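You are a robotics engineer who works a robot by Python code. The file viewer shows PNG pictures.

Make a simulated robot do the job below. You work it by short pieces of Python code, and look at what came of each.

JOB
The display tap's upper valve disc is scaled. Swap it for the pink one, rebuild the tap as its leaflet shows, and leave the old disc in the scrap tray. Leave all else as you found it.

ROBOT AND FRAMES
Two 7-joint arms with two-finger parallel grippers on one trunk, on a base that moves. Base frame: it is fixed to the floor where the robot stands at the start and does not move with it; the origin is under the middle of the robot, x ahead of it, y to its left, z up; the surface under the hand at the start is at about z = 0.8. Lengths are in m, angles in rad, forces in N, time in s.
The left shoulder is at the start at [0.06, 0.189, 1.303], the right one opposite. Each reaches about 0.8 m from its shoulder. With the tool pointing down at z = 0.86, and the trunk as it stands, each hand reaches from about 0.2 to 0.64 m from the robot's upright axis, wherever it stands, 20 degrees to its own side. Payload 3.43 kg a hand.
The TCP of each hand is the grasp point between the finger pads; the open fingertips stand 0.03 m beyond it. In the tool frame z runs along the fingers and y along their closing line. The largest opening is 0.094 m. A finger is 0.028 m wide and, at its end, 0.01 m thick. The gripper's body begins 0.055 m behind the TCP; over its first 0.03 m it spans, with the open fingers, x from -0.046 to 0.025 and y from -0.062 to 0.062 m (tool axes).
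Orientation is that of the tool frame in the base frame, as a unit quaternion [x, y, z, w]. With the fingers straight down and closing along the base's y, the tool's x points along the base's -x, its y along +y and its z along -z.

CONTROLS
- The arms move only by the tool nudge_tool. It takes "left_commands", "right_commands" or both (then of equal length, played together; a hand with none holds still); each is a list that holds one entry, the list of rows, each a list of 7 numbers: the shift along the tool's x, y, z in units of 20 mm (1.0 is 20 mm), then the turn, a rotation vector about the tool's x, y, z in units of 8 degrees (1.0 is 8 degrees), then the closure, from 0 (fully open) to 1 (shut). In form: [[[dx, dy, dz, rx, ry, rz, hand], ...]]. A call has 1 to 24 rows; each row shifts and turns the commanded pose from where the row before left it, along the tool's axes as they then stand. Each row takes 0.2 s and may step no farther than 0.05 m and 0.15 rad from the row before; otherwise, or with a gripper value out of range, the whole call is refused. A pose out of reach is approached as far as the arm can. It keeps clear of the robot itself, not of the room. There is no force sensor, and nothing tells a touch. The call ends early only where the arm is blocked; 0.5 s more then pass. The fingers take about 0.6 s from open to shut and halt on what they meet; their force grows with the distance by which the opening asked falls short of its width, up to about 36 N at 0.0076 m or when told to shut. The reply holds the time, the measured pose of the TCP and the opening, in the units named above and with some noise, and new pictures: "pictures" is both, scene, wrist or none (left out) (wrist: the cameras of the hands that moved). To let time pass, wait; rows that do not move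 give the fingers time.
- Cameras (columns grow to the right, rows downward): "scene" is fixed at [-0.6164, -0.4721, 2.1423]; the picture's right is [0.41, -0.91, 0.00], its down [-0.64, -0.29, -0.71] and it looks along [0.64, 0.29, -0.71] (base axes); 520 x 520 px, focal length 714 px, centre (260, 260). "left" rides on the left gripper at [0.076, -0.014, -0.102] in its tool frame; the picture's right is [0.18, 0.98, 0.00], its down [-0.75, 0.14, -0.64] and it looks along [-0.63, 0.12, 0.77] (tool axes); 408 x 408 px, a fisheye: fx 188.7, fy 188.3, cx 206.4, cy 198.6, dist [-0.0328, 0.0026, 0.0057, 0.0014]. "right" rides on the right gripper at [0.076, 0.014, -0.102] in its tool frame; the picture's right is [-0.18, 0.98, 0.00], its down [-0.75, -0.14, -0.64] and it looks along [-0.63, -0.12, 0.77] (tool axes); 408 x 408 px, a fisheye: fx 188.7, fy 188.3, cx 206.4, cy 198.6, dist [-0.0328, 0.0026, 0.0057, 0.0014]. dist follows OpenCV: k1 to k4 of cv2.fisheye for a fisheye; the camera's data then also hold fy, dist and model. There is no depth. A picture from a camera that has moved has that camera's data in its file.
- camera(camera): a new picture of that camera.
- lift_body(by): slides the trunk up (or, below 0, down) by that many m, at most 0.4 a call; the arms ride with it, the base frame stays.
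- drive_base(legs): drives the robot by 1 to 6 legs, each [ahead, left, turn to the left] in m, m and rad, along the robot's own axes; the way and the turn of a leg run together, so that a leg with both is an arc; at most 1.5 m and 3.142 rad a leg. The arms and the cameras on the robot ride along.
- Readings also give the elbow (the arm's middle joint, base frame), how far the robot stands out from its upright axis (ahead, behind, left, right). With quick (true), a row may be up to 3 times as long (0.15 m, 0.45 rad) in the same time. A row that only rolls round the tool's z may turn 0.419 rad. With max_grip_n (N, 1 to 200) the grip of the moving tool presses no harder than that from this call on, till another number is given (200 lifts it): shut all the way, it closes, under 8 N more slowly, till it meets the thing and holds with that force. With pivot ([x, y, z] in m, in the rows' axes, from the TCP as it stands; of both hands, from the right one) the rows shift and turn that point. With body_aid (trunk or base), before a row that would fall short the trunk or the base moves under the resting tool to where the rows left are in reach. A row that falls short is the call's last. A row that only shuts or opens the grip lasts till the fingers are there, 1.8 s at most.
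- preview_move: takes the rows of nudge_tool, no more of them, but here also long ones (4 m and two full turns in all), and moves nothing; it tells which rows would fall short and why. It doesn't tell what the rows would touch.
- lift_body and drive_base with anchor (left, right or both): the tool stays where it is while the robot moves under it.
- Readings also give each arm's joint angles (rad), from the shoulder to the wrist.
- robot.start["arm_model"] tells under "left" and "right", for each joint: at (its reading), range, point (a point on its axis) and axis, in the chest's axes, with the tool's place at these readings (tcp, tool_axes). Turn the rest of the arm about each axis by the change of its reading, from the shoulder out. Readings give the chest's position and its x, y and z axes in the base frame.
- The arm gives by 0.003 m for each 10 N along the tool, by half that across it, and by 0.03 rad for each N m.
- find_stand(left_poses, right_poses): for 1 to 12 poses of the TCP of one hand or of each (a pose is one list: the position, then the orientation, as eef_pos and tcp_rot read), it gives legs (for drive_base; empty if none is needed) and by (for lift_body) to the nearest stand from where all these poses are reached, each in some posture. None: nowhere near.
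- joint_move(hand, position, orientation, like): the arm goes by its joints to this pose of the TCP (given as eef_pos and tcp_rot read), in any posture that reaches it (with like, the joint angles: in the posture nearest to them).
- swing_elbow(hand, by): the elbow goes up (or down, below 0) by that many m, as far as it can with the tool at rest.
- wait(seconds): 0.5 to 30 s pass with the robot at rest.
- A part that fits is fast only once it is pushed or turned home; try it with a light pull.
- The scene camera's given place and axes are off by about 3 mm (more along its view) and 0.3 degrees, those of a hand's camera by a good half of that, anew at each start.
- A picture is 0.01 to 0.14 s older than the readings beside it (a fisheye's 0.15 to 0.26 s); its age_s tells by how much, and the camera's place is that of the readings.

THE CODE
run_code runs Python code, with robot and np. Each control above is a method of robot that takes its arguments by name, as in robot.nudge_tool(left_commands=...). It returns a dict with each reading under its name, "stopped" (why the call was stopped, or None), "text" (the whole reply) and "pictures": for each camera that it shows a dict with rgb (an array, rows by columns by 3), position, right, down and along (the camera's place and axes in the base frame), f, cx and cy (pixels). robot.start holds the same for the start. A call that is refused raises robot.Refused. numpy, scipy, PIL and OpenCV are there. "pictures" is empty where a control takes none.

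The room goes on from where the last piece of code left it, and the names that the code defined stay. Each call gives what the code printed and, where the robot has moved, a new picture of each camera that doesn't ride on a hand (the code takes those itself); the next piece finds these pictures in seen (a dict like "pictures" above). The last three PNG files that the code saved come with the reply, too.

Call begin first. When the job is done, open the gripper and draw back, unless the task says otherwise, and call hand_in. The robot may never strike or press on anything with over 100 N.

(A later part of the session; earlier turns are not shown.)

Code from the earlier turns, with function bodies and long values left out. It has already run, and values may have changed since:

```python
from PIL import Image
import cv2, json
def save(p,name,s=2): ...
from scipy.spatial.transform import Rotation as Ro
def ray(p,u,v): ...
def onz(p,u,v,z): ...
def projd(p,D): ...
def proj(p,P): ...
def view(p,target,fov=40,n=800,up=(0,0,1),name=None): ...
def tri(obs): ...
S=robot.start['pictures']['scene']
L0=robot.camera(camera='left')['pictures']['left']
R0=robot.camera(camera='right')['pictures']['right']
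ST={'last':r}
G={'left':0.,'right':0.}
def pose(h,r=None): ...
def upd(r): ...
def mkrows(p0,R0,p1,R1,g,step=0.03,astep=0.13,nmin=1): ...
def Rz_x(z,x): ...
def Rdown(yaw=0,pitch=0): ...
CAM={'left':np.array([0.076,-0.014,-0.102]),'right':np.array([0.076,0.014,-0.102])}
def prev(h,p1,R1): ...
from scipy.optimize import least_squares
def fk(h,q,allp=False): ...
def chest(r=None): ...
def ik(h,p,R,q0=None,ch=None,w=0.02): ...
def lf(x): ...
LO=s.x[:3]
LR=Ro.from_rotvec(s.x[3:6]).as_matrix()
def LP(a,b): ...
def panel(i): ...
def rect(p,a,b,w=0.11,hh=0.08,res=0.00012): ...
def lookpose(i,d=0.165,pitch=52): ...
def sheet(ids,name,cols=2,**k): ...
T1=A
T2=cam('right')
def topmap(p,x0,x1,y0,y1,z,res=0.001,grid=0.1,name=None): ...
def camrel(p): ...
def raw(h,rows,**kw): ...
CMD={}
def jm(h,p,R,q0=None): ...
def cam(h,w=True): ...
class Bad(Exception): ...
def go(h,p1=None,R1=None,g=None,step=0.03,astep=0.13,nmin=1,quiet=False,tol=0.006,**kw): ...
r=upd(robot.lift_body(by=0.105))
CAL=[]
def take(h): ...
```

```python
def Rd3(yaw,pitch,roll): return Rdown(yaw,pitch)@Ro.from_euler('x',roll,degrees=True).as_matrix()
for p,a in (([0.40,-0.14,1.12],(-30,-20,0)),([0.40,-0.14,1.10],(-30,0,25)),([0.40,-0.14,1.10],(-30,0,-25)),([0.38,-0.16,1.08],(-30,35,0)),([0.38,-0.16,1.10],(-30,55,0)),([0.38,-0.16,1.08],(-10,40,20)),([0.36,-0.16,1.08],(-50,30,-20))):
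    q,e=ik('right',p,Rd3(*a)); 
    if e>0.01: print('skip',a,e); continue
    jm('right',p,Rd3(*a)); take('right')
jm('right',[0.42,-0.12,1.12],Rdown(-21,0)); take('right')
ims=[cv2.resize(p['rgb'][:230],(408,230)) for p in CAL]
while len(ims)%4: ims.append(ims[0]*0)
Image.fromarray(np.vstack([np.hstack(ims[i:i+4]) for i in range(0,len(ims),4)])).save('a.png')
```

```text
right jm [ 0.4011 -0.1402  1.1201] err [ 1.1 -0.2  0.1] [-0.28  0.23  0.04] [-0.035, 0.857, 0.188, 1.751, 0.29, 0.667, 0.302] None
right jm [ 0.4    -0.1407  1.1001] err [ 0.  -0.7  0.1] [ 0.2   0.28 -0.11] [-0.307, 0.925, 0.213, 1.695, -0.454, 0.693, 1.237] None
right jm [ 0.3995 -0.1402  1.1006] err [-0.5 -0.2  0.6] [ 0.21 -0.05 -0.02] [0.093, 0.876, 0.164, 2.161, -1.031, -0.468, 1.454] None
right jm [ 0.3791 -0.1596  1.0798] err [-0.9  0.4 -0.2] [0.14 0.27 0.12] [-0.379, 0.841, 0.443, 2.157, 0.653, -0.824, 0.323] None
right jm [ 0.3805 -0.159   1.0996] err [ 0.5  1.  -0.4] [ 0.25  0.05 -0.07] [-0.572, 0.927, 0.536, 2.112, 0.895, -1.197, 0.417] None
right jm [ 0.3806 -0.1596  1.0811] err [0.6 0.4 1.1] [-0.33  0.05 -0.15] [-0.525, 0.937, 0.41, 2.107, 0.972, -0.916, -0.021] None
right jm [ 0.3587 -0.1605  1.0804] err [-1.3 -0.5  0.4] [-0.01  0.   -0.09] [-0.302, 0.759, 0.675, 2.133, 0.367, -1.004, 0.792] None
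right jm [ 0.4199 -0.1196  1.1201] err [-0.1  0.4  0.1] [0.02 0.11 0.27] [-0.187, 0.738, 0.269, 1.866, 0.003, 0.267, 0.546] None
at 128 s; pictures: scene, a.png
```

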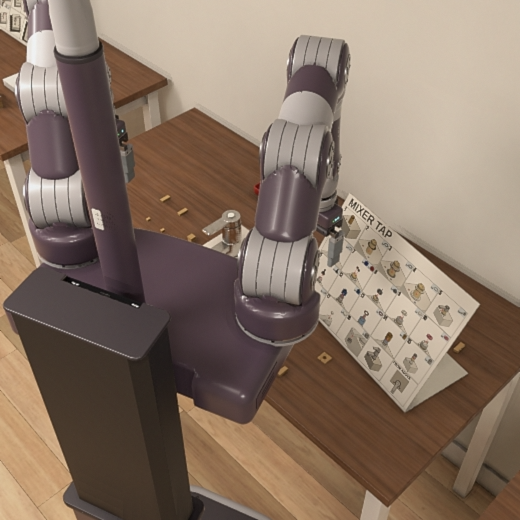

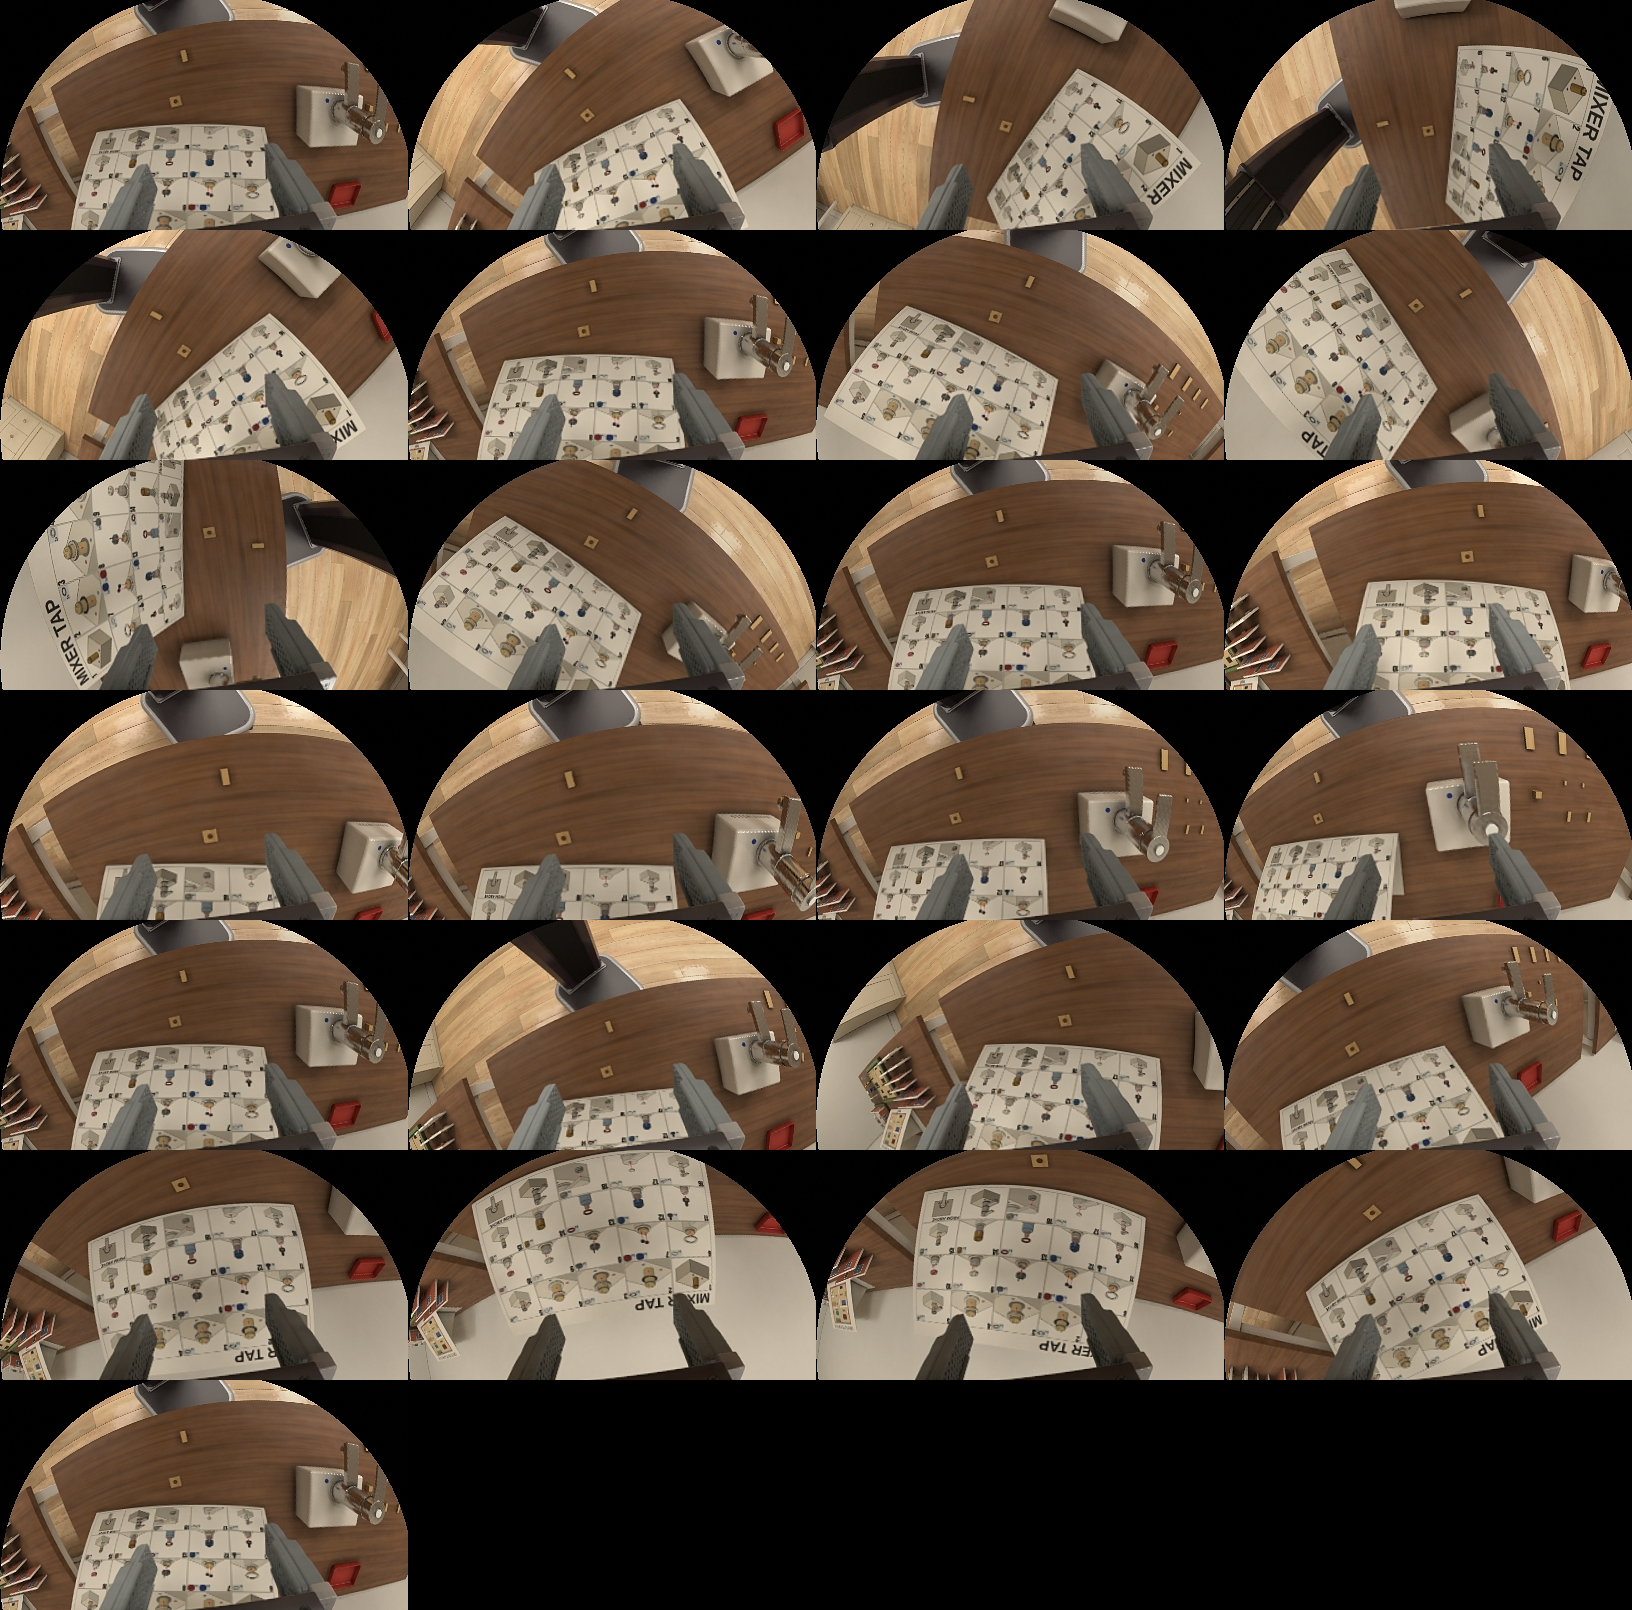

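```python
import time
def gmask(h):
    m=np.zeros((408,408),np.uint8); cv2.circle(m,(206,199),197,255,-1); m[:3]=0
    if h=='right':
        poly=[(0,260),(85,250),(92,225),(115,183),(138,160),(152,160),(161,186),(154,228),(272,210),(261,165),(261,140),(280,139),(303,160),(342,203),(345,240),(408,240),(408,408),(0,408)]
    else:
        poly=[(0,250),(66,235),(74,202),(110,158),(135,138),(153,139),(153,170),(141,210),(262,228),(254,185),(262,159),(278,159),(303,186),(331,233),(338,260),(408,260),(408,408),(0,408)]
    cv2.fillPoly(m,[np.array(poly,np.int32)],0); return m
GM={h:gmask(h) for h in('left','right')}
def patch(p,X,e1,e2,half,res,mask=True):
    g=np.arange(-round(half/res),round(half/res)+1)*res; U,V=np.meshgrid(g,g)
    m=proj(p,X+U[...,None]*e1+V[...,None]*e2).astype(np.float32)
    im=cv2.remap(p['rgb'],m[...,0],m[...,1],cv2.INTER_CUBIC).astype(np.float32)
    ok=cv2.remap(GM[p['h']],m[...,0],m[...,1],cv2.INTER_NEAREST)>0
    return cv2.GaussianBlur(im,(0,0),0.0007/res),ok
def match(p,F,search=0.008):
    res=F['res']; im,ok=patch(p,F['X'],F['e1'],F['e2'],F['half']+search,res)
    if ok.mean()<0.4: return None
    c=cv2.matchTemplate(im,F['T'],cv2.TM_CCOEFF_NORMED); j,i=np.unravel_index(c.argmax(),c.shape)
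    if min(i,j)<1 or max(i,j)>c.shape[0]-2: return None
    n=F['T'].shape[0]
    if not ok[j:j+n,i:i+n].all() or c[j,i]<F.get('thr',0.85): return None
    sp=lambda a,b,c_:0.5*(a-c_)/(a-2*b+c_)
    k=(c.shape[0]-1)/2; du=(i+sp(*c[j,i-1:i+2])-k)*res; dv=(j+sp(*c[j-1:j+2,i])-k)*res
    return proj(p,F['X']+du*F['e1']+dv*F['e2']),c[j,i]
def feat(p,X,e1,e2,half,res=0.0005,thr=0.85):
    T,ok=patch(p,X,e1,e2,half,res)
    return dict(X=np.array(X,float),e1=np.array(e1,float),e2=np.array(e2,float),half=half,res=res,T=T,thr=thr) if ok.all() else None
def camR(p): return np.stack([p['right'],p['down'],p['along']],1)
def setcam(p,pos,Rc):
    q=dict(p); q['position']=np.array(pos); q['right'],q['down'],q['along']=Rc.T; return q
def orth(R): return Ro.from_matrix(R).as_matrix()
ex,ey=np.array([1.,0,0]),np.array([0,1.,0])
FE=[]
for i in range(1,21):
    a,b=panel(i)
    for ref in (21,22,20):
        f=feat(CAL[ref],LP(a,b+0.02),LR[:,0],LR[:,1],0.022)
        if f: FE.append(f); break
    for ref in (21,22,20):
        f=feat(CAL[ref],LP(a-0.09,b-0.08),LR[:,0],LR[:,1],0.018)
        if f: FE.append(f); break
nleaf=len(FE)
FE.append(feat(CAL[12],onz(CAL[12],209.5,146,0.779),ex,ey,0.018))
FE.append(feat(CAL[12],onz(CAL[12],225,86.5,0.779),ex,ey,0.02))
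bd=tri([(CAL[15],1439-1224+0.5,796-690),(CAL[0],327,100)]); print(bd)
FE.append(feat(CAL[15],bd[0],ex,ey,0.008))
cp=tri([(CAL[14],1156-816,851-690),(CAL[0],379,133),(T1,266.5,139)]); print(cp)
FE.append(feat(CAL[14],cp[0],ex,ey,0.012,thr=0.75))
print([f is not None for f in FE[nleaf:]],nleaf)
def observe(PS,FE,search):
    O=[]
    for i,p in enumerate(PS):
        for k,F in enumerate(FE):
            m=match(p,F,search)
            if m: O.append((i,k,*m[0]))
    return np.array(O)
O=observe(CAL,FE,0.008); print(len(O),np.bincount(O[:,0].astype(int)),np.bincount(O[:,1].astype(int)))
from scipy.sparse import lil_matrix
def BA(PS,FE,O,sp=0.0006,sr=0.003,spx=0.25,fixX=False,D0=None):
    n=len(PS); m=len(FE); I=O[:,0].astype(int); K=O[:,1].astype(int); X0=np.array([f['X'] for f in FE])
    P0=np.array([p['position'] for p in PS]); R0_=np.array([orth(camR(p)) for p in PS])
    def unpack(x):
        D=x[:6]; E=x[6:6+6*n].reshape(n,6); X=X0+x[6+6*n:].reshape(m,3)
        pos=P0+R0_@D[:3]+E[:,:3]; Rs=Ro.from_rotvec(E[:,3:]).as_matrix()@R0_@Ro.from_rotvec(D[3:]).as_matrix()
        return D,E,X,pos,Rs
    unit=dict(PS[0]); unit['right'],unit['down'],unit['along']=np.eye(3)
    def f(x):
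        D,E,X,pos,Rs=unpack(x)
        d=np.einsum('nij,ni->nj',Rs[I],X[K]-pos[I]); r=(projd(unit,d)-O[:,2:4])/spx
        nr=np.linalg.norm(r,axis=1,keepdims=True); r=r/np.sqrt(np.sqrt(1+(nr/2)**2))
        return np.r_[r.ravel(),(E/np.r_[[sp]*3,[sr]*3]).ravel(),D/np.r_[[0.003]*3,[0.006]*3],(X-X0).ravel()/(1e-4 if fixX else 0.05)]
    x=np.zeros(6+6*n+3*m)
    for it in range(8):
        r=f(x); J=np.stack([(f(x+np.eye(1,len(x),j)[0]*1e-6)-r)/1e-6 for j in range(len(x))],1)
        dx=-np.linalg.solve(J.T@J,J.T@r); x=x+dx
        if abs(dx).max()<1e-5: break
    cov=np.linalg.inv(J.T@J); r=f(x)
    print('px rms',np.sqrt((r[:2*len(O)]**2).mean())*spx,'D mm',x[:3]*1000,'deg',np.degrees(x[3:6]),'sd',np.sqrt(np.diag(cov)[:6])*1000)
    return unpack(x)
t=time.time(); D,E,X,pos,Rs=BA(CAL,FE,O); print(time.time()-t)
print(X[nleaf:]); print(E.std(0))
```

```text
(array([0.4917, 0.0998, 0.9062]), array([0.0002, 0.0002]))
(array([0.531 , 0.1329, 1.0103]), array([0.0047, 0.0019, 0.0029]))
[True, True, True, True] 38
525 [22 15 18 20 20 22 29 28 22 30 22 17  5  8 17 22 22  8 16 17 30 36 30 27
 22] [ 3  2  4  7  6  6  6  6 12  2 12  4 13 12  9 10 12  8 17 13 18 15 20 14
 13 14 15 11 21 15 23 20 22 20 21 22 20 20 14 13  3  7]
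px rms 0.07769871927712634 D mm [ 0.4635  0.1409 -0.8788] deg [-0.1896 -0.0064 -0.1005] sd [0.4549 0.4922 0.6733 1.3256 1.5597 1.7083]
0.9394299983978271
[[ 0.3816 -0.1782  0.8002]
 [ 0.3028 -0.1028  0.8024]
 [ 0.4926  0.0987  0.9097]
 [ 0.5362  0.1373  1.006 ]]
[0.0003 0.0004 0.0003 0.0013 0.0014 0.0013]
at 128 s; pictures: none, as the robot has not moved
```

```python
def blob(p,u,v,kind,r=8):
    im=p['rgb'].astype(float); u0,v0=int(round(u)),int(round(v)); s=im[max(v0-r,0):v0+r+1,max(u0-r,0):u0+r+1]
    w={'blue':s[...,2]-s[...,0]+15,'red':s[...,0]-s[...,1]-35}[kind]; 
    if w.max()<25: return None
    w=np.clip(w-0.25*w.max(),0,None); V,U=np.mgrid[:w.shape[0],:w.shape[1]]
    return max(u0-r,0)+(U*w).sum()/w.sum(),max(v0-r,0)+(V*w).sum()/w.sum()
CP=[setcam(p,pos[i],Rs[i]) for i,p in enumerate(CAL)]
bd=tri([(CP[15],*blob(CP[15],226,106,'blue')),(CP[0],*blob(CP[0],327,100,'blue')),(CP[13],*blob(CP[13],338,145,'blue'))]); print(bd)
def refeat(FE,X,refs):
    out=[]
    for k,F in enumerate(FE):
        for ref in refs(k):
            f=feat(CP[ref],X[k],F['e1'],F['e2'],F['half'],thr=F['thr'])
            if f: out.append(f); break
        else: F=dict(F); F['X']=X[k]; out.append(F)
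    return out
X[nleaf+2]=bd[0]
FE=refeat(FE,X,lambda k:(21,22,20) if k<nleaf else [(12,),(12,),(15,),(14,)][k-nleaf])
O=observe(CP,FE,0.004); print(len(O))
D,E,X,pos,Rs=BA(CAL,FE,O,sp=0.0005,sr=0.002,spx=0.15); print(X[nleaf:]); print(E.std(0))
CP=[setcam(p,pos[i],Rs[i]) for i,p in enumerate(CAL)]
for nm,get in (('tcp read',lambda p:(p['tcp'],p['R'])),('cmd',lambda p:p['cmd'])):
    t=np.array([get(p)[1].T@(p['position']-get(p)[0]) for p in CP]); rr=Ro.from_matrix([get(p)[1].T@camR(p) for p in CP]); rm=rr.mean()
    print(nm,t.mean(0)*1000,t.std(0)*1000,rm.as_matrix().T.ravel(),np.degrees((rr*rm.inv()).as_rotvec().std(0)))
t=np.array([p['R'].T@(p['position']-p['tcp']) for p in CAL]); rr=Ro.from_matrix([p['R'].T@camR(p) for p in CAL]); rm=rr.mean()
print('reported cam vs tcp',t.mean(0)*1000,t.std(0)*1000,rm.as_matrix().T.ravel(),np.degrees((rr*rm.inv()).as_rotvec().std(0)))
```

```text
(array([0.5049, 0.1123, 0.88  ]), array([0.0002, 0.0005, 0.0005]))
556
px rms 0.05104662872072909 D mm [ 0.3167  0.3147 -0.764 ] deg [-0.1592  0.0106 -0.1055] sd [0.2983 0.3524 0.4759 0.8598 1.0324 1.1202]
[[ 0.3809 -0.1778  0.8024]
 [ 0.3028 -0.1032  0.8069]
 [ 0.505   0.1123  0.8803]
 [ 0.5361  0.1373  1.0062]]
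[0.0004 0.0005 0.0004 0.0012 0.0012 0.0012]
tcp read [  76.295    14.5991 -103.1834] [0.6211 0.9198 0.647 ] [-0.1827  0.9832  0.0007 -0.7521 -0.1393 -0.6442 -0.6333 -0.1183  0.7648] [0.0927 0.0837 0.0653]
cmd [  76.2357   14.7449 -103.4493] [0.7097 1.0878 0.543 ] [-0.1827  0.9832  0.0018 -0.7522 -0.1387 -0.6441 -0.633  -0.119   0.7649] [0.1707 0.1228 0.0947]
reported cam vs tcp [  76.1074   14.2415 -102.3952] [0.8677 1.0679 0.6556] [-0.1842  0.9829 -0.0003 -0.7535 -0.1414 -0.6421 -0.6311 -0.1181  0.7666] [0.0853 0.0937 0.0767]
at 128 s; pictures: none, as the robot has not moved
```

```python
HE={'right':(np.array([76.27,14.67,-103.3])/1000,orth(np.array([[-0.1827,0.9832,0.0012],[-0.7521,-0.139,-0.6441],[-0.6332,-0.1186,0.7648]]).T))}
DEL={'right':D.copy(),'left':np.zeros(6)}
def fixcam(p):
    h=p.get('h','right'); Rc=orth(camR(p)); d=DEL[h]
    return setcam(p,p['position']+Rc@d[:3],Rc@Ro.from_rotvec(d[3:]).as_matrix())
T2c=fixcam(T2); T1c=fixcam(T1)
PD,res=tri([(T2c,164.5,102.5),(L0,57.5,213.5)]); print(PD,res,onz(T2c,164.5,102.5,0.805))
th=np.radians(-21.5); Fv=np.array([np.cos(th),np.sin(th),0]); Lv=np.array([-np.sin(th),np.cos(th),0])
fl=lambda P:np.array([P@Fv,P@Lv,P[2]])
for n,uv in dict(backR=(58,146),backL=(372,122),backM=(200,113),backM2=(165,116)).items(): print(n,fl(onz(T2c,*uv,0.8)))
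for uv in ((49,69),(100,61),(230,65),(330,96),(400,145)): print('front',fl(onz(fixcam(R0),*uv,0.8)))
for uv in ((257.5,66.5),(300,69),(298,99.5),(256,97.5)): print('tray',fl(onz(T2c,*uv,0.82)))
# leaflet plane from the adjusted features
Xl=X[:nleaf]; ab=[]
for i in range(1,21):
    pass
c0=Xl.mean(0); u_,s_,vt=np.linalg.svd(Xl-c0); print('plane',vt[2],s_,LR[:,2],(c0-LO)@LR[:,2])
print('leaf corners',[fl(LP(a,b)) for a,b in((0,0),(1,0),(0,1),(1,1))]); print('tap',fl(X[-1]),'disc',fl(onz(T2c,164.5,102.5,0.805)))
```

```text
[ 0.8134 -0.1745  0.8042] [0.0025 0.0025] [ 0.8147 -0.1724  0.805 ]
backR [ 0.8875 -0.3469  0.8   ]
backL [0.8838 1.0014 0.8   ]
backM [0.8851 0.2385 0.8   ]
backM2 [0.8787 0.1273 0.8   ]
front [ 0.2524 -0.3414  0.8   ]
front [ 0.252  -0.1676  0.8   ]
front [0.2403 0.1307 0.8   ]
front [0.2227 0.3919 0.8   ]
front [0.2198 0.8059 0.8   ]
tray [0.7114 0.3988 0.82  ]
tray [0.7049 0.5241 0.82  ]
tray [0.8173 0.548  0.82  ]
tray [0.8186 0.4065 0.82  ]
plane [ 0.7301 -0.4611 -0.5043] [0.7081 0.44   0.001 ] [ 0.7325 -0.4555 -0.5059] 0.004914134376407864
leaf corners [array([0.6531, 0.1362, 1.0637]), array([ 0.5779, -0.27  ,  1.0622]), array([0.508 , 0.164 , 0.8117]), array([ 0.4327, -0.2422,  0.8103])]
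tap [0.4484 0.3242 1.0062] disc [0.8212 0.1382 0.805 ]
at 128 s; pictures: none, as the robot has not moved
```

```python
S2=dict(S); S2['position']=np.array(S['position'])-[0,0,0.099]
for a,b in (((13,330),(5,302)),((48,293),(41,263)),((172,341),(168,313)),((143,384),(139,360)),((245,459),(244,424))):
    print(tri([(S,*a),(S2,*b)]))
d=ray(S,245,459); o=np.array(S['position']); print(o+d*(-0.265-o[1])/d[1])
for z in (0.15,0.2,0.25): print('column foot',onz(fixcam(R0),170,11,z),onz(fixcam(R0),223,3,z))
PD=np.array([0.8147,-0.1724,0.805])
def evalstand(f,l,turn,zc,p,R,h='right'):
    hd=th+np.radians(turn); Cc=Ro.from_euler('z',hd).as_matrix(); c=f*Fv+l*Lv+[0,0,zc]
    q0=np.array([0,1.2,0.3,0.8,0,0.8,0]); q,e=ik(h,p,R,q0,(c,Cc),w=0.003)
    P,RR,pts=fk(h,q,True); pts=[Cc@x+c for x in pts]+[Cc@P+c]
    seg=np.vstack([np.linspace(pts[i],pts[i+1],12) for i in range(7)])
    lp=np.array([LP(a,b) for a in np.linspace(0,1,22) for b in np.linspace(0,1,10)])
    dl=np.linalg.norm(seg[:,None]-lp[None],axis=2).min()
    return q.round(2),round(e,4),round(dl,3),fl(pts[1]).round(3)
for f,l,turn in ((0.17,0.36,35),(0.17,0.42,35),(0.19,0.42,35),(0.17,0.38,50),(0.15,0.33,50)):
    for zc in (1.28,1.33):
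        for z in (0.828,0.95):
            print(f,l,turn,zc,z,evalstand(f,l,turn,zc,[PD[0],PD[1],z],Rdown(-35,0)))
```

```text
(array([0.0589, 0.4191, 0.9381]), array([0.0045, 0.0045]))
(array([0.1389, 0.371 , 0.9992]), array([0.0039, 0.0039]))
(array([0.1686, 0.0903, 0.9458]), array([0.0027, 0.0027]))
(array([0.1181, 0.1466, 0.8204]), array([0.0037, 0.0037]))
(array([-0.1443, -0.2332,  1.2004]), array([0.0014, 0.0014]))
[-0.2071 -0.265   1.3281]
column foot [-0.1279 -0.1368  0.15  ] [-0.1193  0.1412  0.15  ]
column foot [-0.1092 -0.1312  0.2   ] [-0.1011  0.1338  0.2   ]
column foot [-0.0906 -0.1256  0.25  ] [-0.0828  0.1265  0.25  ]
0.17 0.36 35 1.28 0.828 (array([ 0.81,  1.52,  0.28,  0.65, -0.  ,  0.69,  0.04]), np.float64(0.0), np.float64(0.113), array([0.327, 0.238, 1.28 ]))
0.17 0.36 35 1.28 0.95 (array([ 0.81,  1.07,  0.4 ,  0.95, -0.  ,  0.71,  0.04]), np.float64(0.0), np.float64(0.168), array([0.327, 0.238, 1.28 ]))
0.17 0.36 35 1.33 0.828 (array([ 0.81,  1.83,  0.08,  0.46, -0.  ,  0.77,  0.04]), np.float64(0.0), np.float64(0.103), array([0.327, 0.238, 1.33 ]))
0.17 0.36 35 1.33 0.95 (array([ 0.81,  1.23,  0.38,  0.85, -0.  ,  0.68,  0.04]), np.float64(0.0), np.float64(0.168), array([0.327, 0.238, 1.33 ]))
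0.17 0.42 35 1.28 0.828 (array([ 0.92,  1.63,  0.18,  0.56, -0.  ,  0.78, -0.08]), np.float64(0.0), np.float64(0.106), array([0.327, 0.298, 1.28 ]))
0.17 0.42 35 1.28 0.95 (array([ 0.92,  1.14,  0.35,  0.87, -0.  ,  0.78, -0.07]), np.float64(0.0), np.float64(0.168), array([0.327, 0.298, 1.28 ]))
0.17 0.42 35 1.33 0.828 (array([ 0.92,  2.09, -0.21,  0.34, -0.  ,  0.91, -0.08]), np.float64(0.035), np.float64(0.088), array([0.327, 0.298, 1.33 ]))
0.17 0.42 35 1.33 0.95 (array([ 0.92,  1.3 ,  0.32,  0.77, -0.  ,  0.75, -0.07]), np.float64(0.0), np.float64(0.168), array([0.327, 0.298, 1.33 ]))
0.19 0.42 35 1.28 0.828 (array([ 0.94,  1.49,  0.3 ,  0.67, -0.  ,  0.67, -0.09]), np.float64(0.0), np.float64(0.119), array([0.347, 0.298, 1.28 ]))
0.19 0.42 35 1.28 0.95 (array([ 0.94,  1.06,  0.41,  0.97, -0.  ,  0.7 , -0.09]), np.float64(0.0), np.float64(0.168), array([0.347, 0.298, 1.28 ]))
0.19 0.42 35 1.33 0.828 (array([ 0.94,  1.79,  0.12,  0.49, -0.  ,  0.74, -0.09]), np.float64(0.0), np.float64(0.111), array([0.347, 0.298, 1.33 ]))
0.19 0.42 35 1.33 0.95 (array([ 0.94,  1.21,  0.4 ,  0.87, -0.  ,  0.67, -0.09]), np.float64(0.0), np.float64(0.168), array([0.347, 0.298, 1.33 ]))
0.17 0.38 50 1.28 0.828 (array([ 1.21,  1.47,  0.33,  0.7 , -0.  ,  0.65, -0.1 ]), np.float64(0.0), np.float64(0.122), array([0.353, 0.302, 1.28 ]))
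0.17 0.38 50 1.28 0.95 (array([ 1.21,  1.04,  0.42,  0.99, -0.  ,  0.68, -0.1 ]), np.float64(0.0), np.float64(0.168), array([0.353, 0.302, 1.28 ]))
0.17 0.38 50 1.33 0.828 (array([ 1.21,  1.75,  0.17,  0.52, -0.  ,  0.71, -0.1 ]), np.float64(0.0), np.float64(0.116), array([0.353, 0.302, 1.33 ]))
0.17 0.38 50 1.33 0.95 (array([ 1.21,  1.19,  0.41,  0.89, -0.  ,  0.65, -0.1 ]), np.float64(0.0), np.float64(0.168), array([0.353, 0.302, 1.33 ]))
0.15 0.33 50 1.28 0.828 (array([ 1.1 ,  1.5 ,  0.3 ,  0.67, -0.  ,  0.67,  0.01]), np.float64(0.0), np.float64(0.116), array([0.333, 0.252, 1.28 ]))
0.15 0.33 50 1.28 0.95 (array([ 1.1 ,  1.06,  0.41,  0.97, -0.  ,  0.7 ,  0.01]), np.float64(0.0), np.float64(0.168), array([0.333, 0.252, 1.28 ]))
0.15 0.33 50 1.33 0.828 (array([ 1.1 ,  1.8 ,  0.12,  0.48, -0.  ,  0.75,  0.01]), np.float64(0.0), np.float64(0.107), array([0.333, 0.252, 1.33 ]))
0.15 0.33 50 1.33 0.95 (array([ 1.1 ,  1.21,  0.39,  0.86, -0.  ,  0.67,  0.01]), np.float64(0.0), np.float64(0.168), array([0.333, 0.252, 1.33 ]))
at 128 s; pictures: none, as the robot has not moved
```

```python
def go(h,p1=None,R1=None,g=None,step=0.03,astep=0.13,nmin=1,quiet=False,tol=0.006,**kw):
    p0,R0=CMD[h]; p1=p0.copy() if p1 is None else np.array(p1,float)
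    if R1 is None: R1=R0
    if g is not None: G[h]=g
    rows=mkrows(p0,R0,p1,R1,G[h],step,astep,nmin)
    pv=rows if len(rows)<=24 else mkrows(p0,R0,p1,R1,G[h],0.2,0.5,20)
    pr=robot.preview_move(**{h+'_commands':[pv]})['text']
    if 'every row is in reach' not in pr: raise Bad('preview: '+pr)
    CMD[h]=(p1,R1.copy())
    for i in range(0,len(rows),24):
        r=upd(robot.nudge_tool(**{h+'_commands':[rows[i:i+24]]},pictures='none',**kw))
        extra=[l for l in r['text'].split('\n') if not any(l.startswith(k) for k in ('time_s','left_','right_','trunk travel','robot x','stands out','chest ','right joints allow','left joints allow'))]
        if extra: print('TEXT',extra)
        if r['stopped']: raise Bad('STOPPED '+str(r['stopped'])+str(pose(h)[0]))
    p,R=pose(h)
    if not quiet or np.linalg.norm(p-p1)>tol: print(h,'at',p,'err',((p-p1)*1000).round(1),'ang',np.degrees(Ro.from_matrix(R@R1.T).as_rotvec()).round(2),'w',r[h+'_gripper_width'],'j6',r[h+'_joint angles'][5])
    if np.linalg.norm(p-p1)>tol: raise Bad('off target')
    return r
go('right',[0.38,-0.14,1.22],Rdown(-21,0))
r=upd(robot.drive_base(legs=[[0.16,0.297,0],[0,0,0.2356]])); print(r['text'])
Lq=cam('left'); save(Lq,'a.png')
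```

```text
right at [ 0.3825 -0.14    1.2209] err [2.5 0.  0.9] ang [0.   0.   0.13] w 0.0943 j6 0.415
time_s: 132.8
left_eef_pos: [0.4444, 0.7253, 1.2079]
left_tcp_rot: [-0.117, 0.993, -0.001, 0.0]
left_gripper_width: 0.0941
left_joint angles: [0.468, 0.463, 0.269, 1.967, 0.002, 0.445, -0.468]
left_elbow: [0.3289, 0.6286, 1.6425]
right_eef_pos: [0.5659, 0.2537, 1.221]
right_tcp_rot: [0.065, 0.998, 0.001, 0.0]
right_gripper_width: 0.0943
right_joint angles: [-0.15, 0.4, 0.223, 2.101, 0.002, 0.415, 0.513]
right_elbow: [0.431, 0.2001, 1.6588]
trunk travel left (down, up): [-0.977, 0.013]
robot x, y, heading: [0.1652, 0.3009, 0.237]
stands out: [0.431, 0.263, 0.409, 0.262]
chest position: [0.1629, 0.3023, 1.4041]
chest axes: [[0.9725, 0.2327, -0.0013], [-0.2327, 0.9725, -0.0007], [0.0011, 0.001, 1.0]]
at 133 s; pictures: scene, a.png
```

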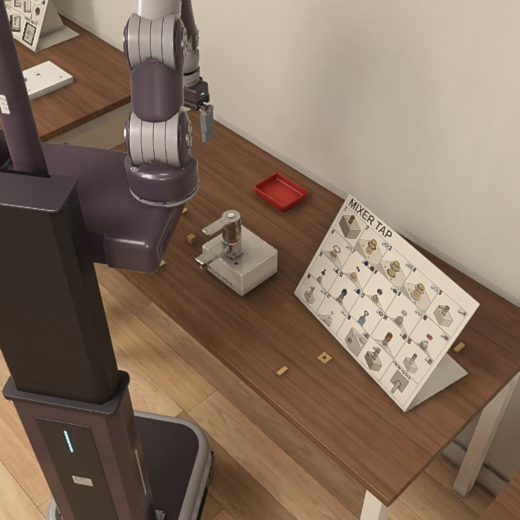

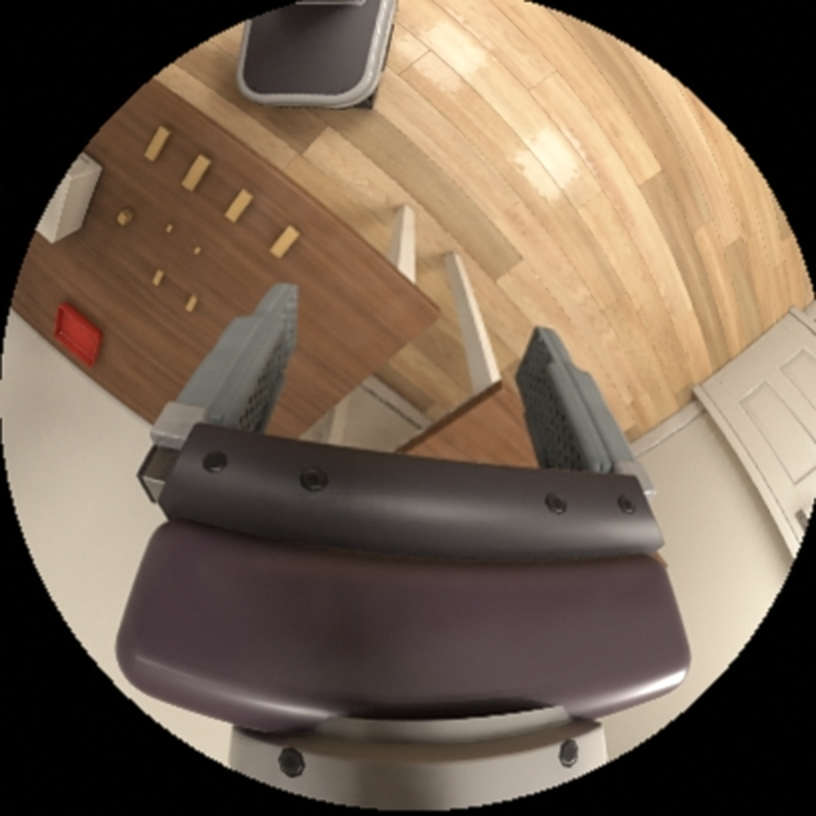

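```python
c,C=chest()
def onplane(p,u,v,P0,n):
    d=ray(p,u,v); o=np.array(p['position']); return o+d*((P0-o)@n)/(d@n)
for uv in ((150,271),(157,245),(170,232),(184,212)):
    print(uv,C.T@(onplane(S,*uv,c+C@[0,-0.255,0],C[:,1])-c))
for uv in ((76,182),(70,208),(112,385),(128,375),(122,400)):
    print(uv,[ (C.T@(onplane(S,*uv,c+C@[0,y,0],C[:,1])-c)).round(3) for y in(-0.10,-0.13)])
```

```text
(150, 271) [-0.21   -0.255  -0.0636]
(157, 245) [-0.167  -0.255  -0.0479]
(170, 232) [-0.1027 -0.255  -0.0781]
(184, 212) [-0.0212 -0.255  -0.1034]
(76, 182) [array([-0.095, -0.1  , -0.001]), array([-0.148, -0.13 ,  0.046])]
(70, 208) [array([-0.133, -0.1  , -0.025]), array([-0.184, -0.13 ,  0.023])]
(112, 385) [array([-0.141, -0.1  , -0.507]), array([-0.191, -0.13 , -0.428])]
(128, 375) [array([-0.064, -0.1  , -0.576]), array([-0.119, -0.13 , -0.493])]
(122, 400) [array([-0.115, -0.1  , -0.6  ]), array([-0.167, -0.13 , -0.515])]
at 133 s; pictures: none, as the robot has not moved
```

```python
r=upd(robot.drive_base(legs=[[0.137,-0.038,0]])); print(r['text'])
CMD['right']=pose('right')
```

```text
time_s: 135.3
left_eef_pos: [0.5902, 0.7219, 1.2075]
left_tcp_rot: [-0.118, 0.993, -0.001, -0.001]
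left_gripper_width: 0.0941
left_joint angles: [0.468, 0.461, 0.269, 1.967, 0.002, 0.445, -0.469]
left_elbow: [0.4755, 0.6273, 1.6409]
right_eef_pos: [0.7126, 0.2505, 1.2216]
right_tcp_rot: [0.064, 0.998, 0.0, -0.001]
right_gripper_width: 0.0943
right_joint angles: [-0.15, 0.398, 0.223, 2.101, 0.002, 0.415, 0.513]
right_elbow: [0.5772, 0.1974, 1.6579]
trunk travel left (down, up): [-0.977, 0.013]
robot x, y, heading: [0.3065, 0.2978, 0.235]
stands out: [0.432, 0.241, 0.409, 0.263]
chest position: [0.3107, 0.297, 1.4053]
chest axes: [[0.9718, 0.2357, -0.0027], [-0.2357, 0.9718, -0.0003], [0.0025, 0.001, 1.0]]
at 135 s; pictures: scene
```

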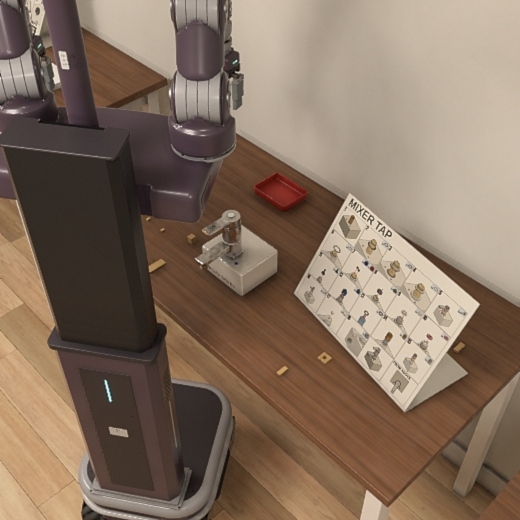

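```python
S3=dict(S); S3['position']=np.array(S['position'])-[0.1478,-0.0053,0.001]
for a,b in (((150,271),(195,221)),((76,182),(128,133)),((128,375),(164,327))):
    P,res=tri([(S,*a),(S3,*b)]); print(C.T@(P-c),res)
```

```text
[-0.1452 -0.2276 -0.1375] [0.0023 0.0023]
[-0.1307 -0.1191  0.0296] [0.0009 0.0009]
[-0.1149 -0.126  -0.5015] [0.0015 0.0015]
at 135 s; pictures: none, as the robot has not moved
```

```python
Sn=seen['scene']
kp=[(X[nleaf],(325,358)),(X[nleaf+1],(282.5,371)),(X[nleaf+3],(231,214)),(LP(0,0)+0.005*LR[:,2],(349,193.5)),(LP(1,0)+0.005*LR[:,2],(479.5,304))]
def sf(x):
    q=setcam(S,S['position']+x[:3],Ro.from_rotvec(x[3:]).as_matrix()@orth(camR(S)))
    return np.r_[np.concatenate([proj(q,P)-uv for P,uv in kp])/1.0,x[:3]/0.004,x[3:]/0.007]
s=least_squares(sf,np.zeros(6)); print(s.x,s.fun.round(1))
Sc=setcam(Sn,S['position']+s.x[:3],Ro.from_rotvec(s.x[3:]).as_matrix()@orth(camR(S)))
Image.fromarray(Sn['rgb'][380:520,380:520]).resize((840,840),Image.LANCZOS).save('b.png')
for uv in ((488,505),(445,468),(487,495),(450,458)): print(uv,fl(onz(Sc,*uv,0.0)))
for uv in ((194,108),(519,306),(388,505)): print(uv,fl(onz(Sc,*uv,0.8)))
r=upd(robot.lift_body(by=-0.09)); print(r['chest position'])
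jm('right',[0.78,0.08,1.12],Rdown(-25,0),[0.3,0.8,0.3,1.5,0,0.6,0.3])
go('right',[0.79,-0.04,1.02])
D1=fixcam(cam('right')); save(D1,'a.png')
```

```text
[ 0.0038  0.0034 -0.0035  0.0048 -0.0034  0.0021] [ 0.5 -0.8  0.5 -0.9  0.1  0.7  0.8  0.9 -1.8 -0.   1.   0.8 -0.9  0.7
 -0.5  0.3]
(488, 505) [ 0.8481 -0.3942  0.    ]
(445, 468) [ 0.8564 -0.224   0.    ]
(487, 495) [ 0.8746 -0.3731  0.    ]
(450, 458) [ 0.8984 -0.2139  0.    ]
(194, 108) [0.8815 0.9976 0.8   ]
(519, 306) [ 0.8863 -0.2523  0.8   ]
(388, 505) [ 0.2399 -0.3567  0.8   ]
[0.3069, 0.2962, 1.3138]
right jm [0.779  0.0805 1.1193] err [-1.   0.5 -0.7] [-0.2   0.16 -0.07] [0.367, 0.508, 0.215, 1.904, -0.002, 0.517, 0.309] None
right at [ 0.7916 -0.0386  1.0207] err [1.6 1.4 0.7] ang [-0.11  0.02 -0.07] w 0.0943 j6 0.403
at 141 s; pictures: scene, b.png, a.png
```

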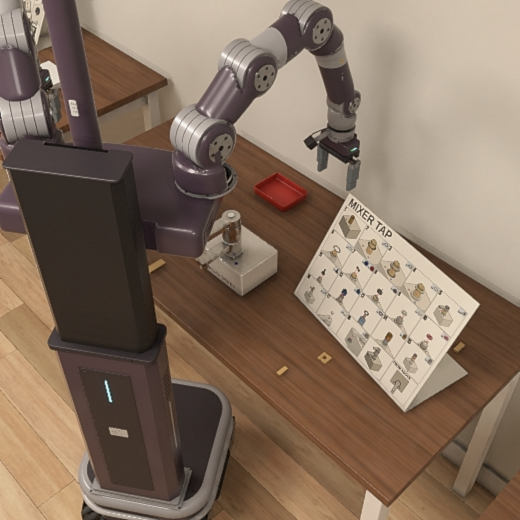

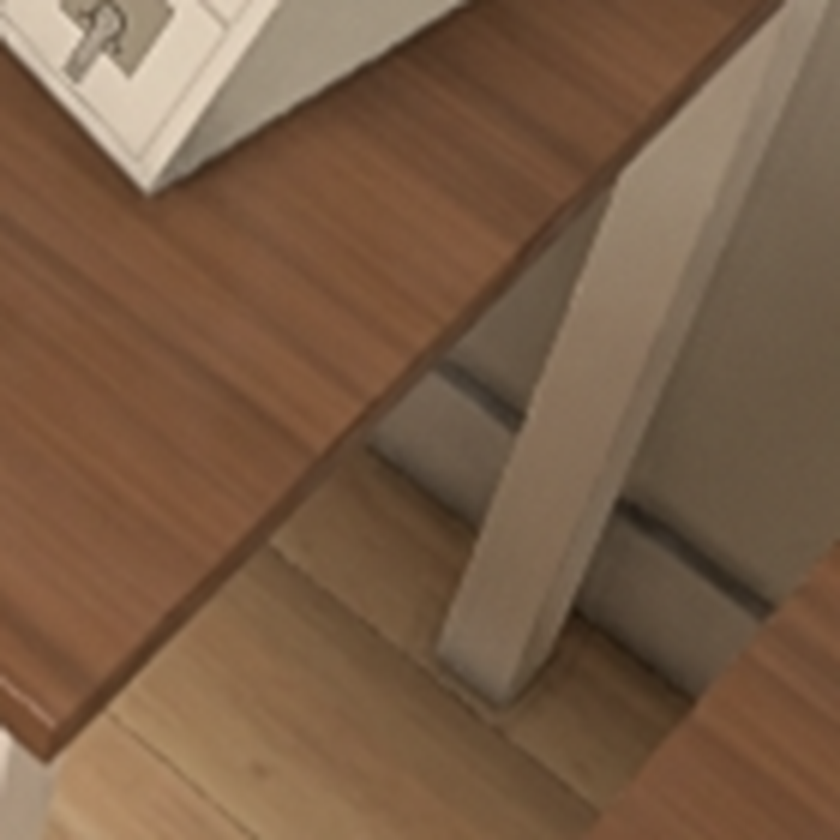

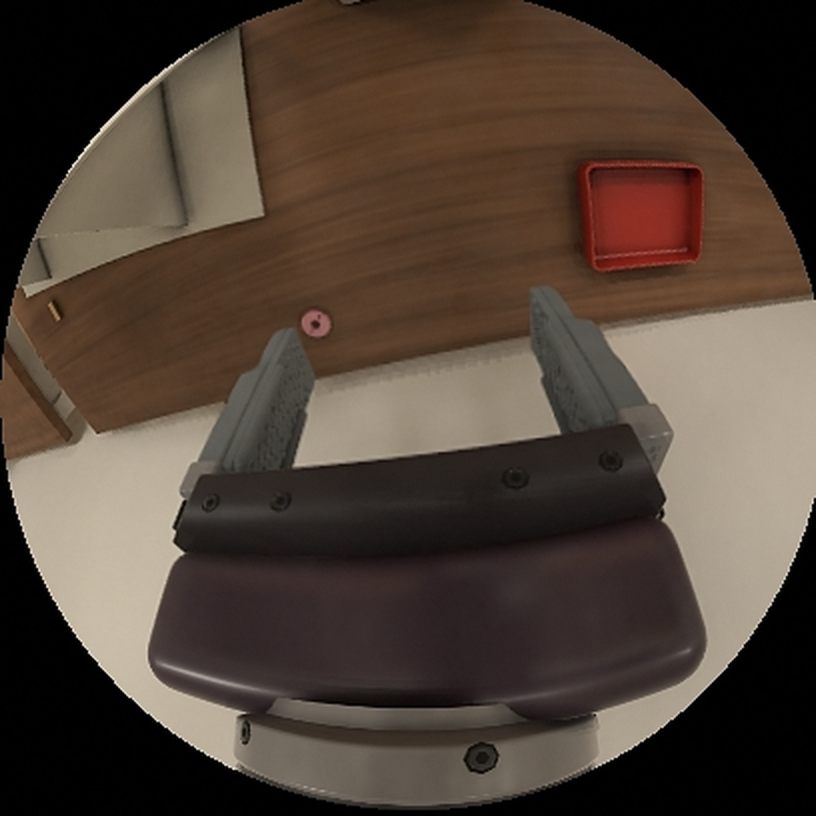

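```python
W3=lambda f,l,z:f*Fv+l*Lv+np.array([0,0,z])
print(fl(onz(Sc,441.7,454.2,0)),fl(onz(Sc,495.8,496.2,0)),fl(onz(D1,158,161.5,0.805)))
YAW=-21.5
go('right',W3(0.815,0.22,0.92),Rdown(YAW,0)); D2=fixcam(cam('right'))
go('right',W3(0.815,0.15,0.88)); D3=fixcam(cam('right')); save(D3,'a.png')
ims=[topmap(p,PD[0]-.04,PD[0]+.04,PD[1]-.04,PD[1]+.04,0.805,res=0.00016,grid=0.01) for p in (D1,D2,D3)]
Image.fromarray(np.hstack(ims)).save('b.png'); print(ST['last']['right_joint angles'],ST['last']['chest position'])
```

```text
[ 0.8901 -0.1864  0.    ] [ 0.8913 -0.3948  0.    ] [0.8214 0.1388 0.805 ]
right at [ 0.8383 -0.0943  0.919 ] err [-0.6 -0.3 -1. ] ang [ 0.13  0.09 -0.18] w 0.0943 j6 0.527
right at [ 0.8117 -0.159   0.8803] err [-1.6  0.1  0.3] ang [ 0.    0.   -0.18] w 0.0943 j6 0.571
[0.857, 1.471, 0.108, 0.991, 0.002, 0.569, -0.241] [0.3098, 0.296, 1.3148]
at 145 s; pictures: scene, a.png, b.png
```

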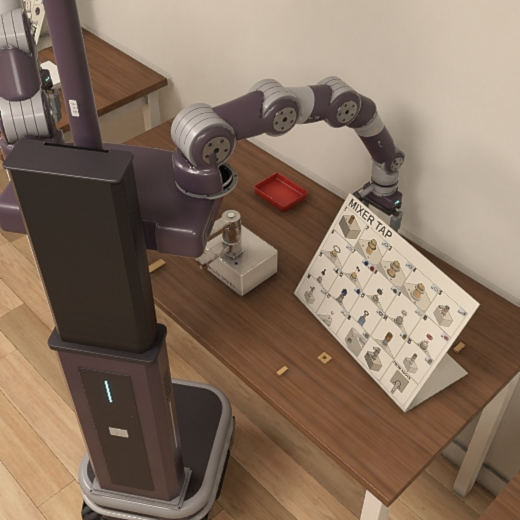

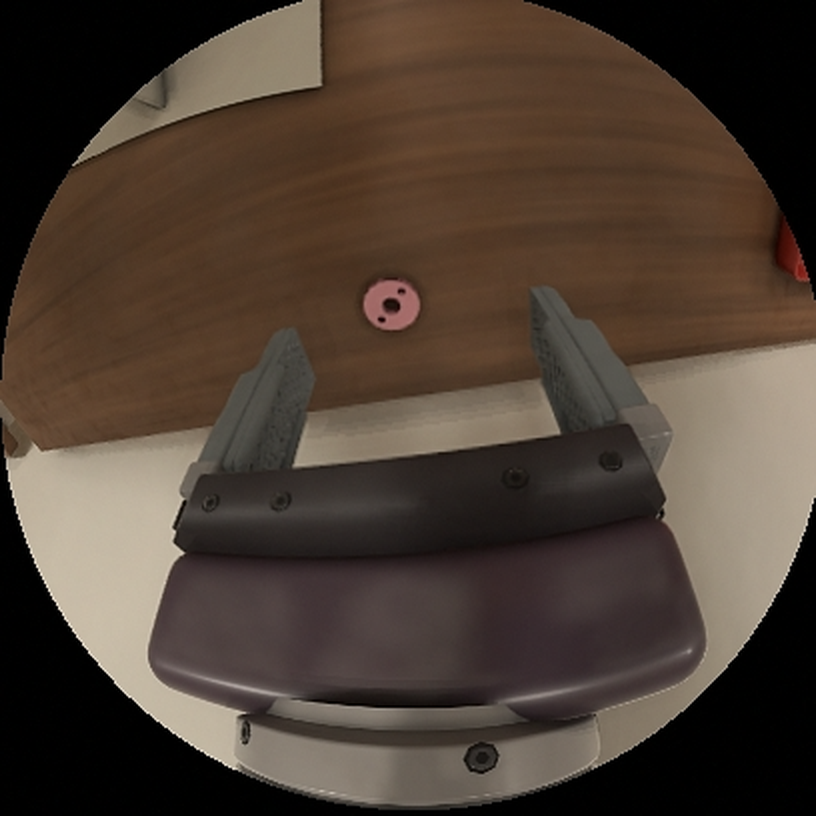

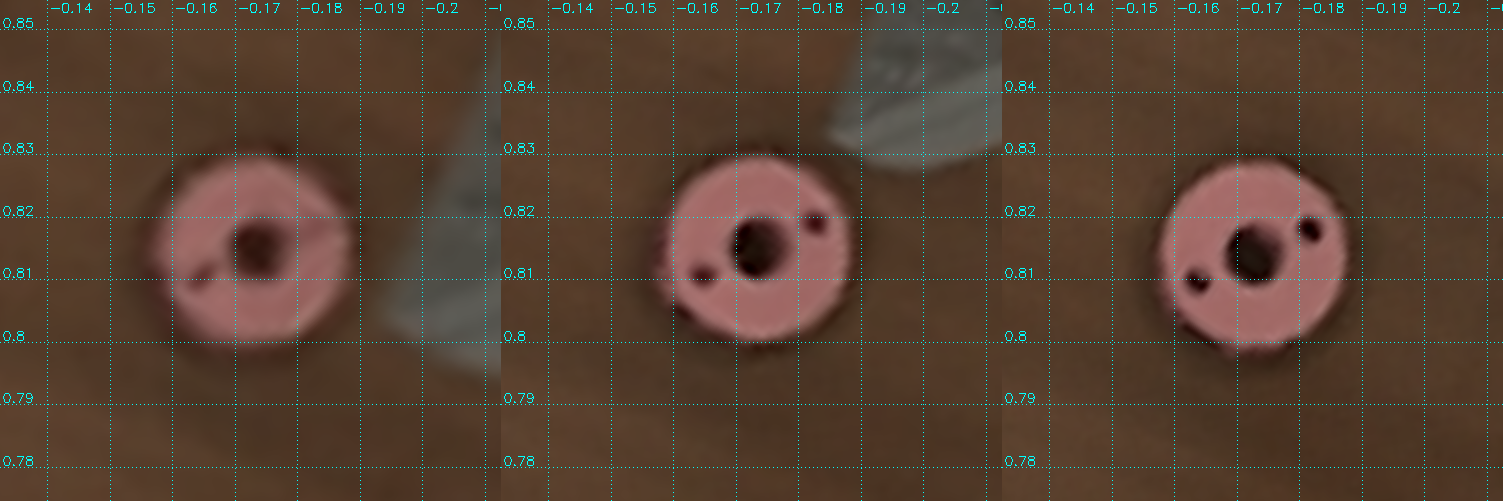

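```python
def grip(h,g,n=1,**kw):
    G[h]=g; r=upd(robot.nudge_tool(**{h+'_commands':[[[0,0,0,0,0,0,g]]*n]},pictures='none',**kw)); 
    if r['stopped']: print('STOPPED',r['stopped'])
    return r[h+'_gripper_width']
FG={}
for g in (0.0,0.5,0.68,1.0):
    w=grip('right',g); FG[g]=cam('right'); print(g,w,FG[g]['w'])
grip('right',0.45)
def toolcam(p,h=None):
    t,Rc=HE[h or p['h']]; return setcam(p,t,Rc)
def toolmap(p,x=None,z=None,res=0.0002,span=0.06,grid=0.01):
    q=toolcam(p)
    if z is not None:
        return topmap(q,-span/2,span/2,-span,span,z,res=res,grid=grid)
ims=[toolmap(FG[g],z=0.03) for g in FG]
Image.fromarray(np.vstack([np.hstack(ims[:2]),np.hstack(ims[2:])])).save('a.png')
Image.fromarray(np.hstack([FG[g]['rgb'][120:250,120:290] for g in (0.5,1.0)])).resize((1360,520),Image.LANCZOS).save('b.png')
```

```text
0.0 0.0943 0.0943
0.5 0.0471 0.0471
0.68 0.0299 0.0299
1.0 0.0 0.0
at 150 s; pictures: scene, a.png, b.png
```

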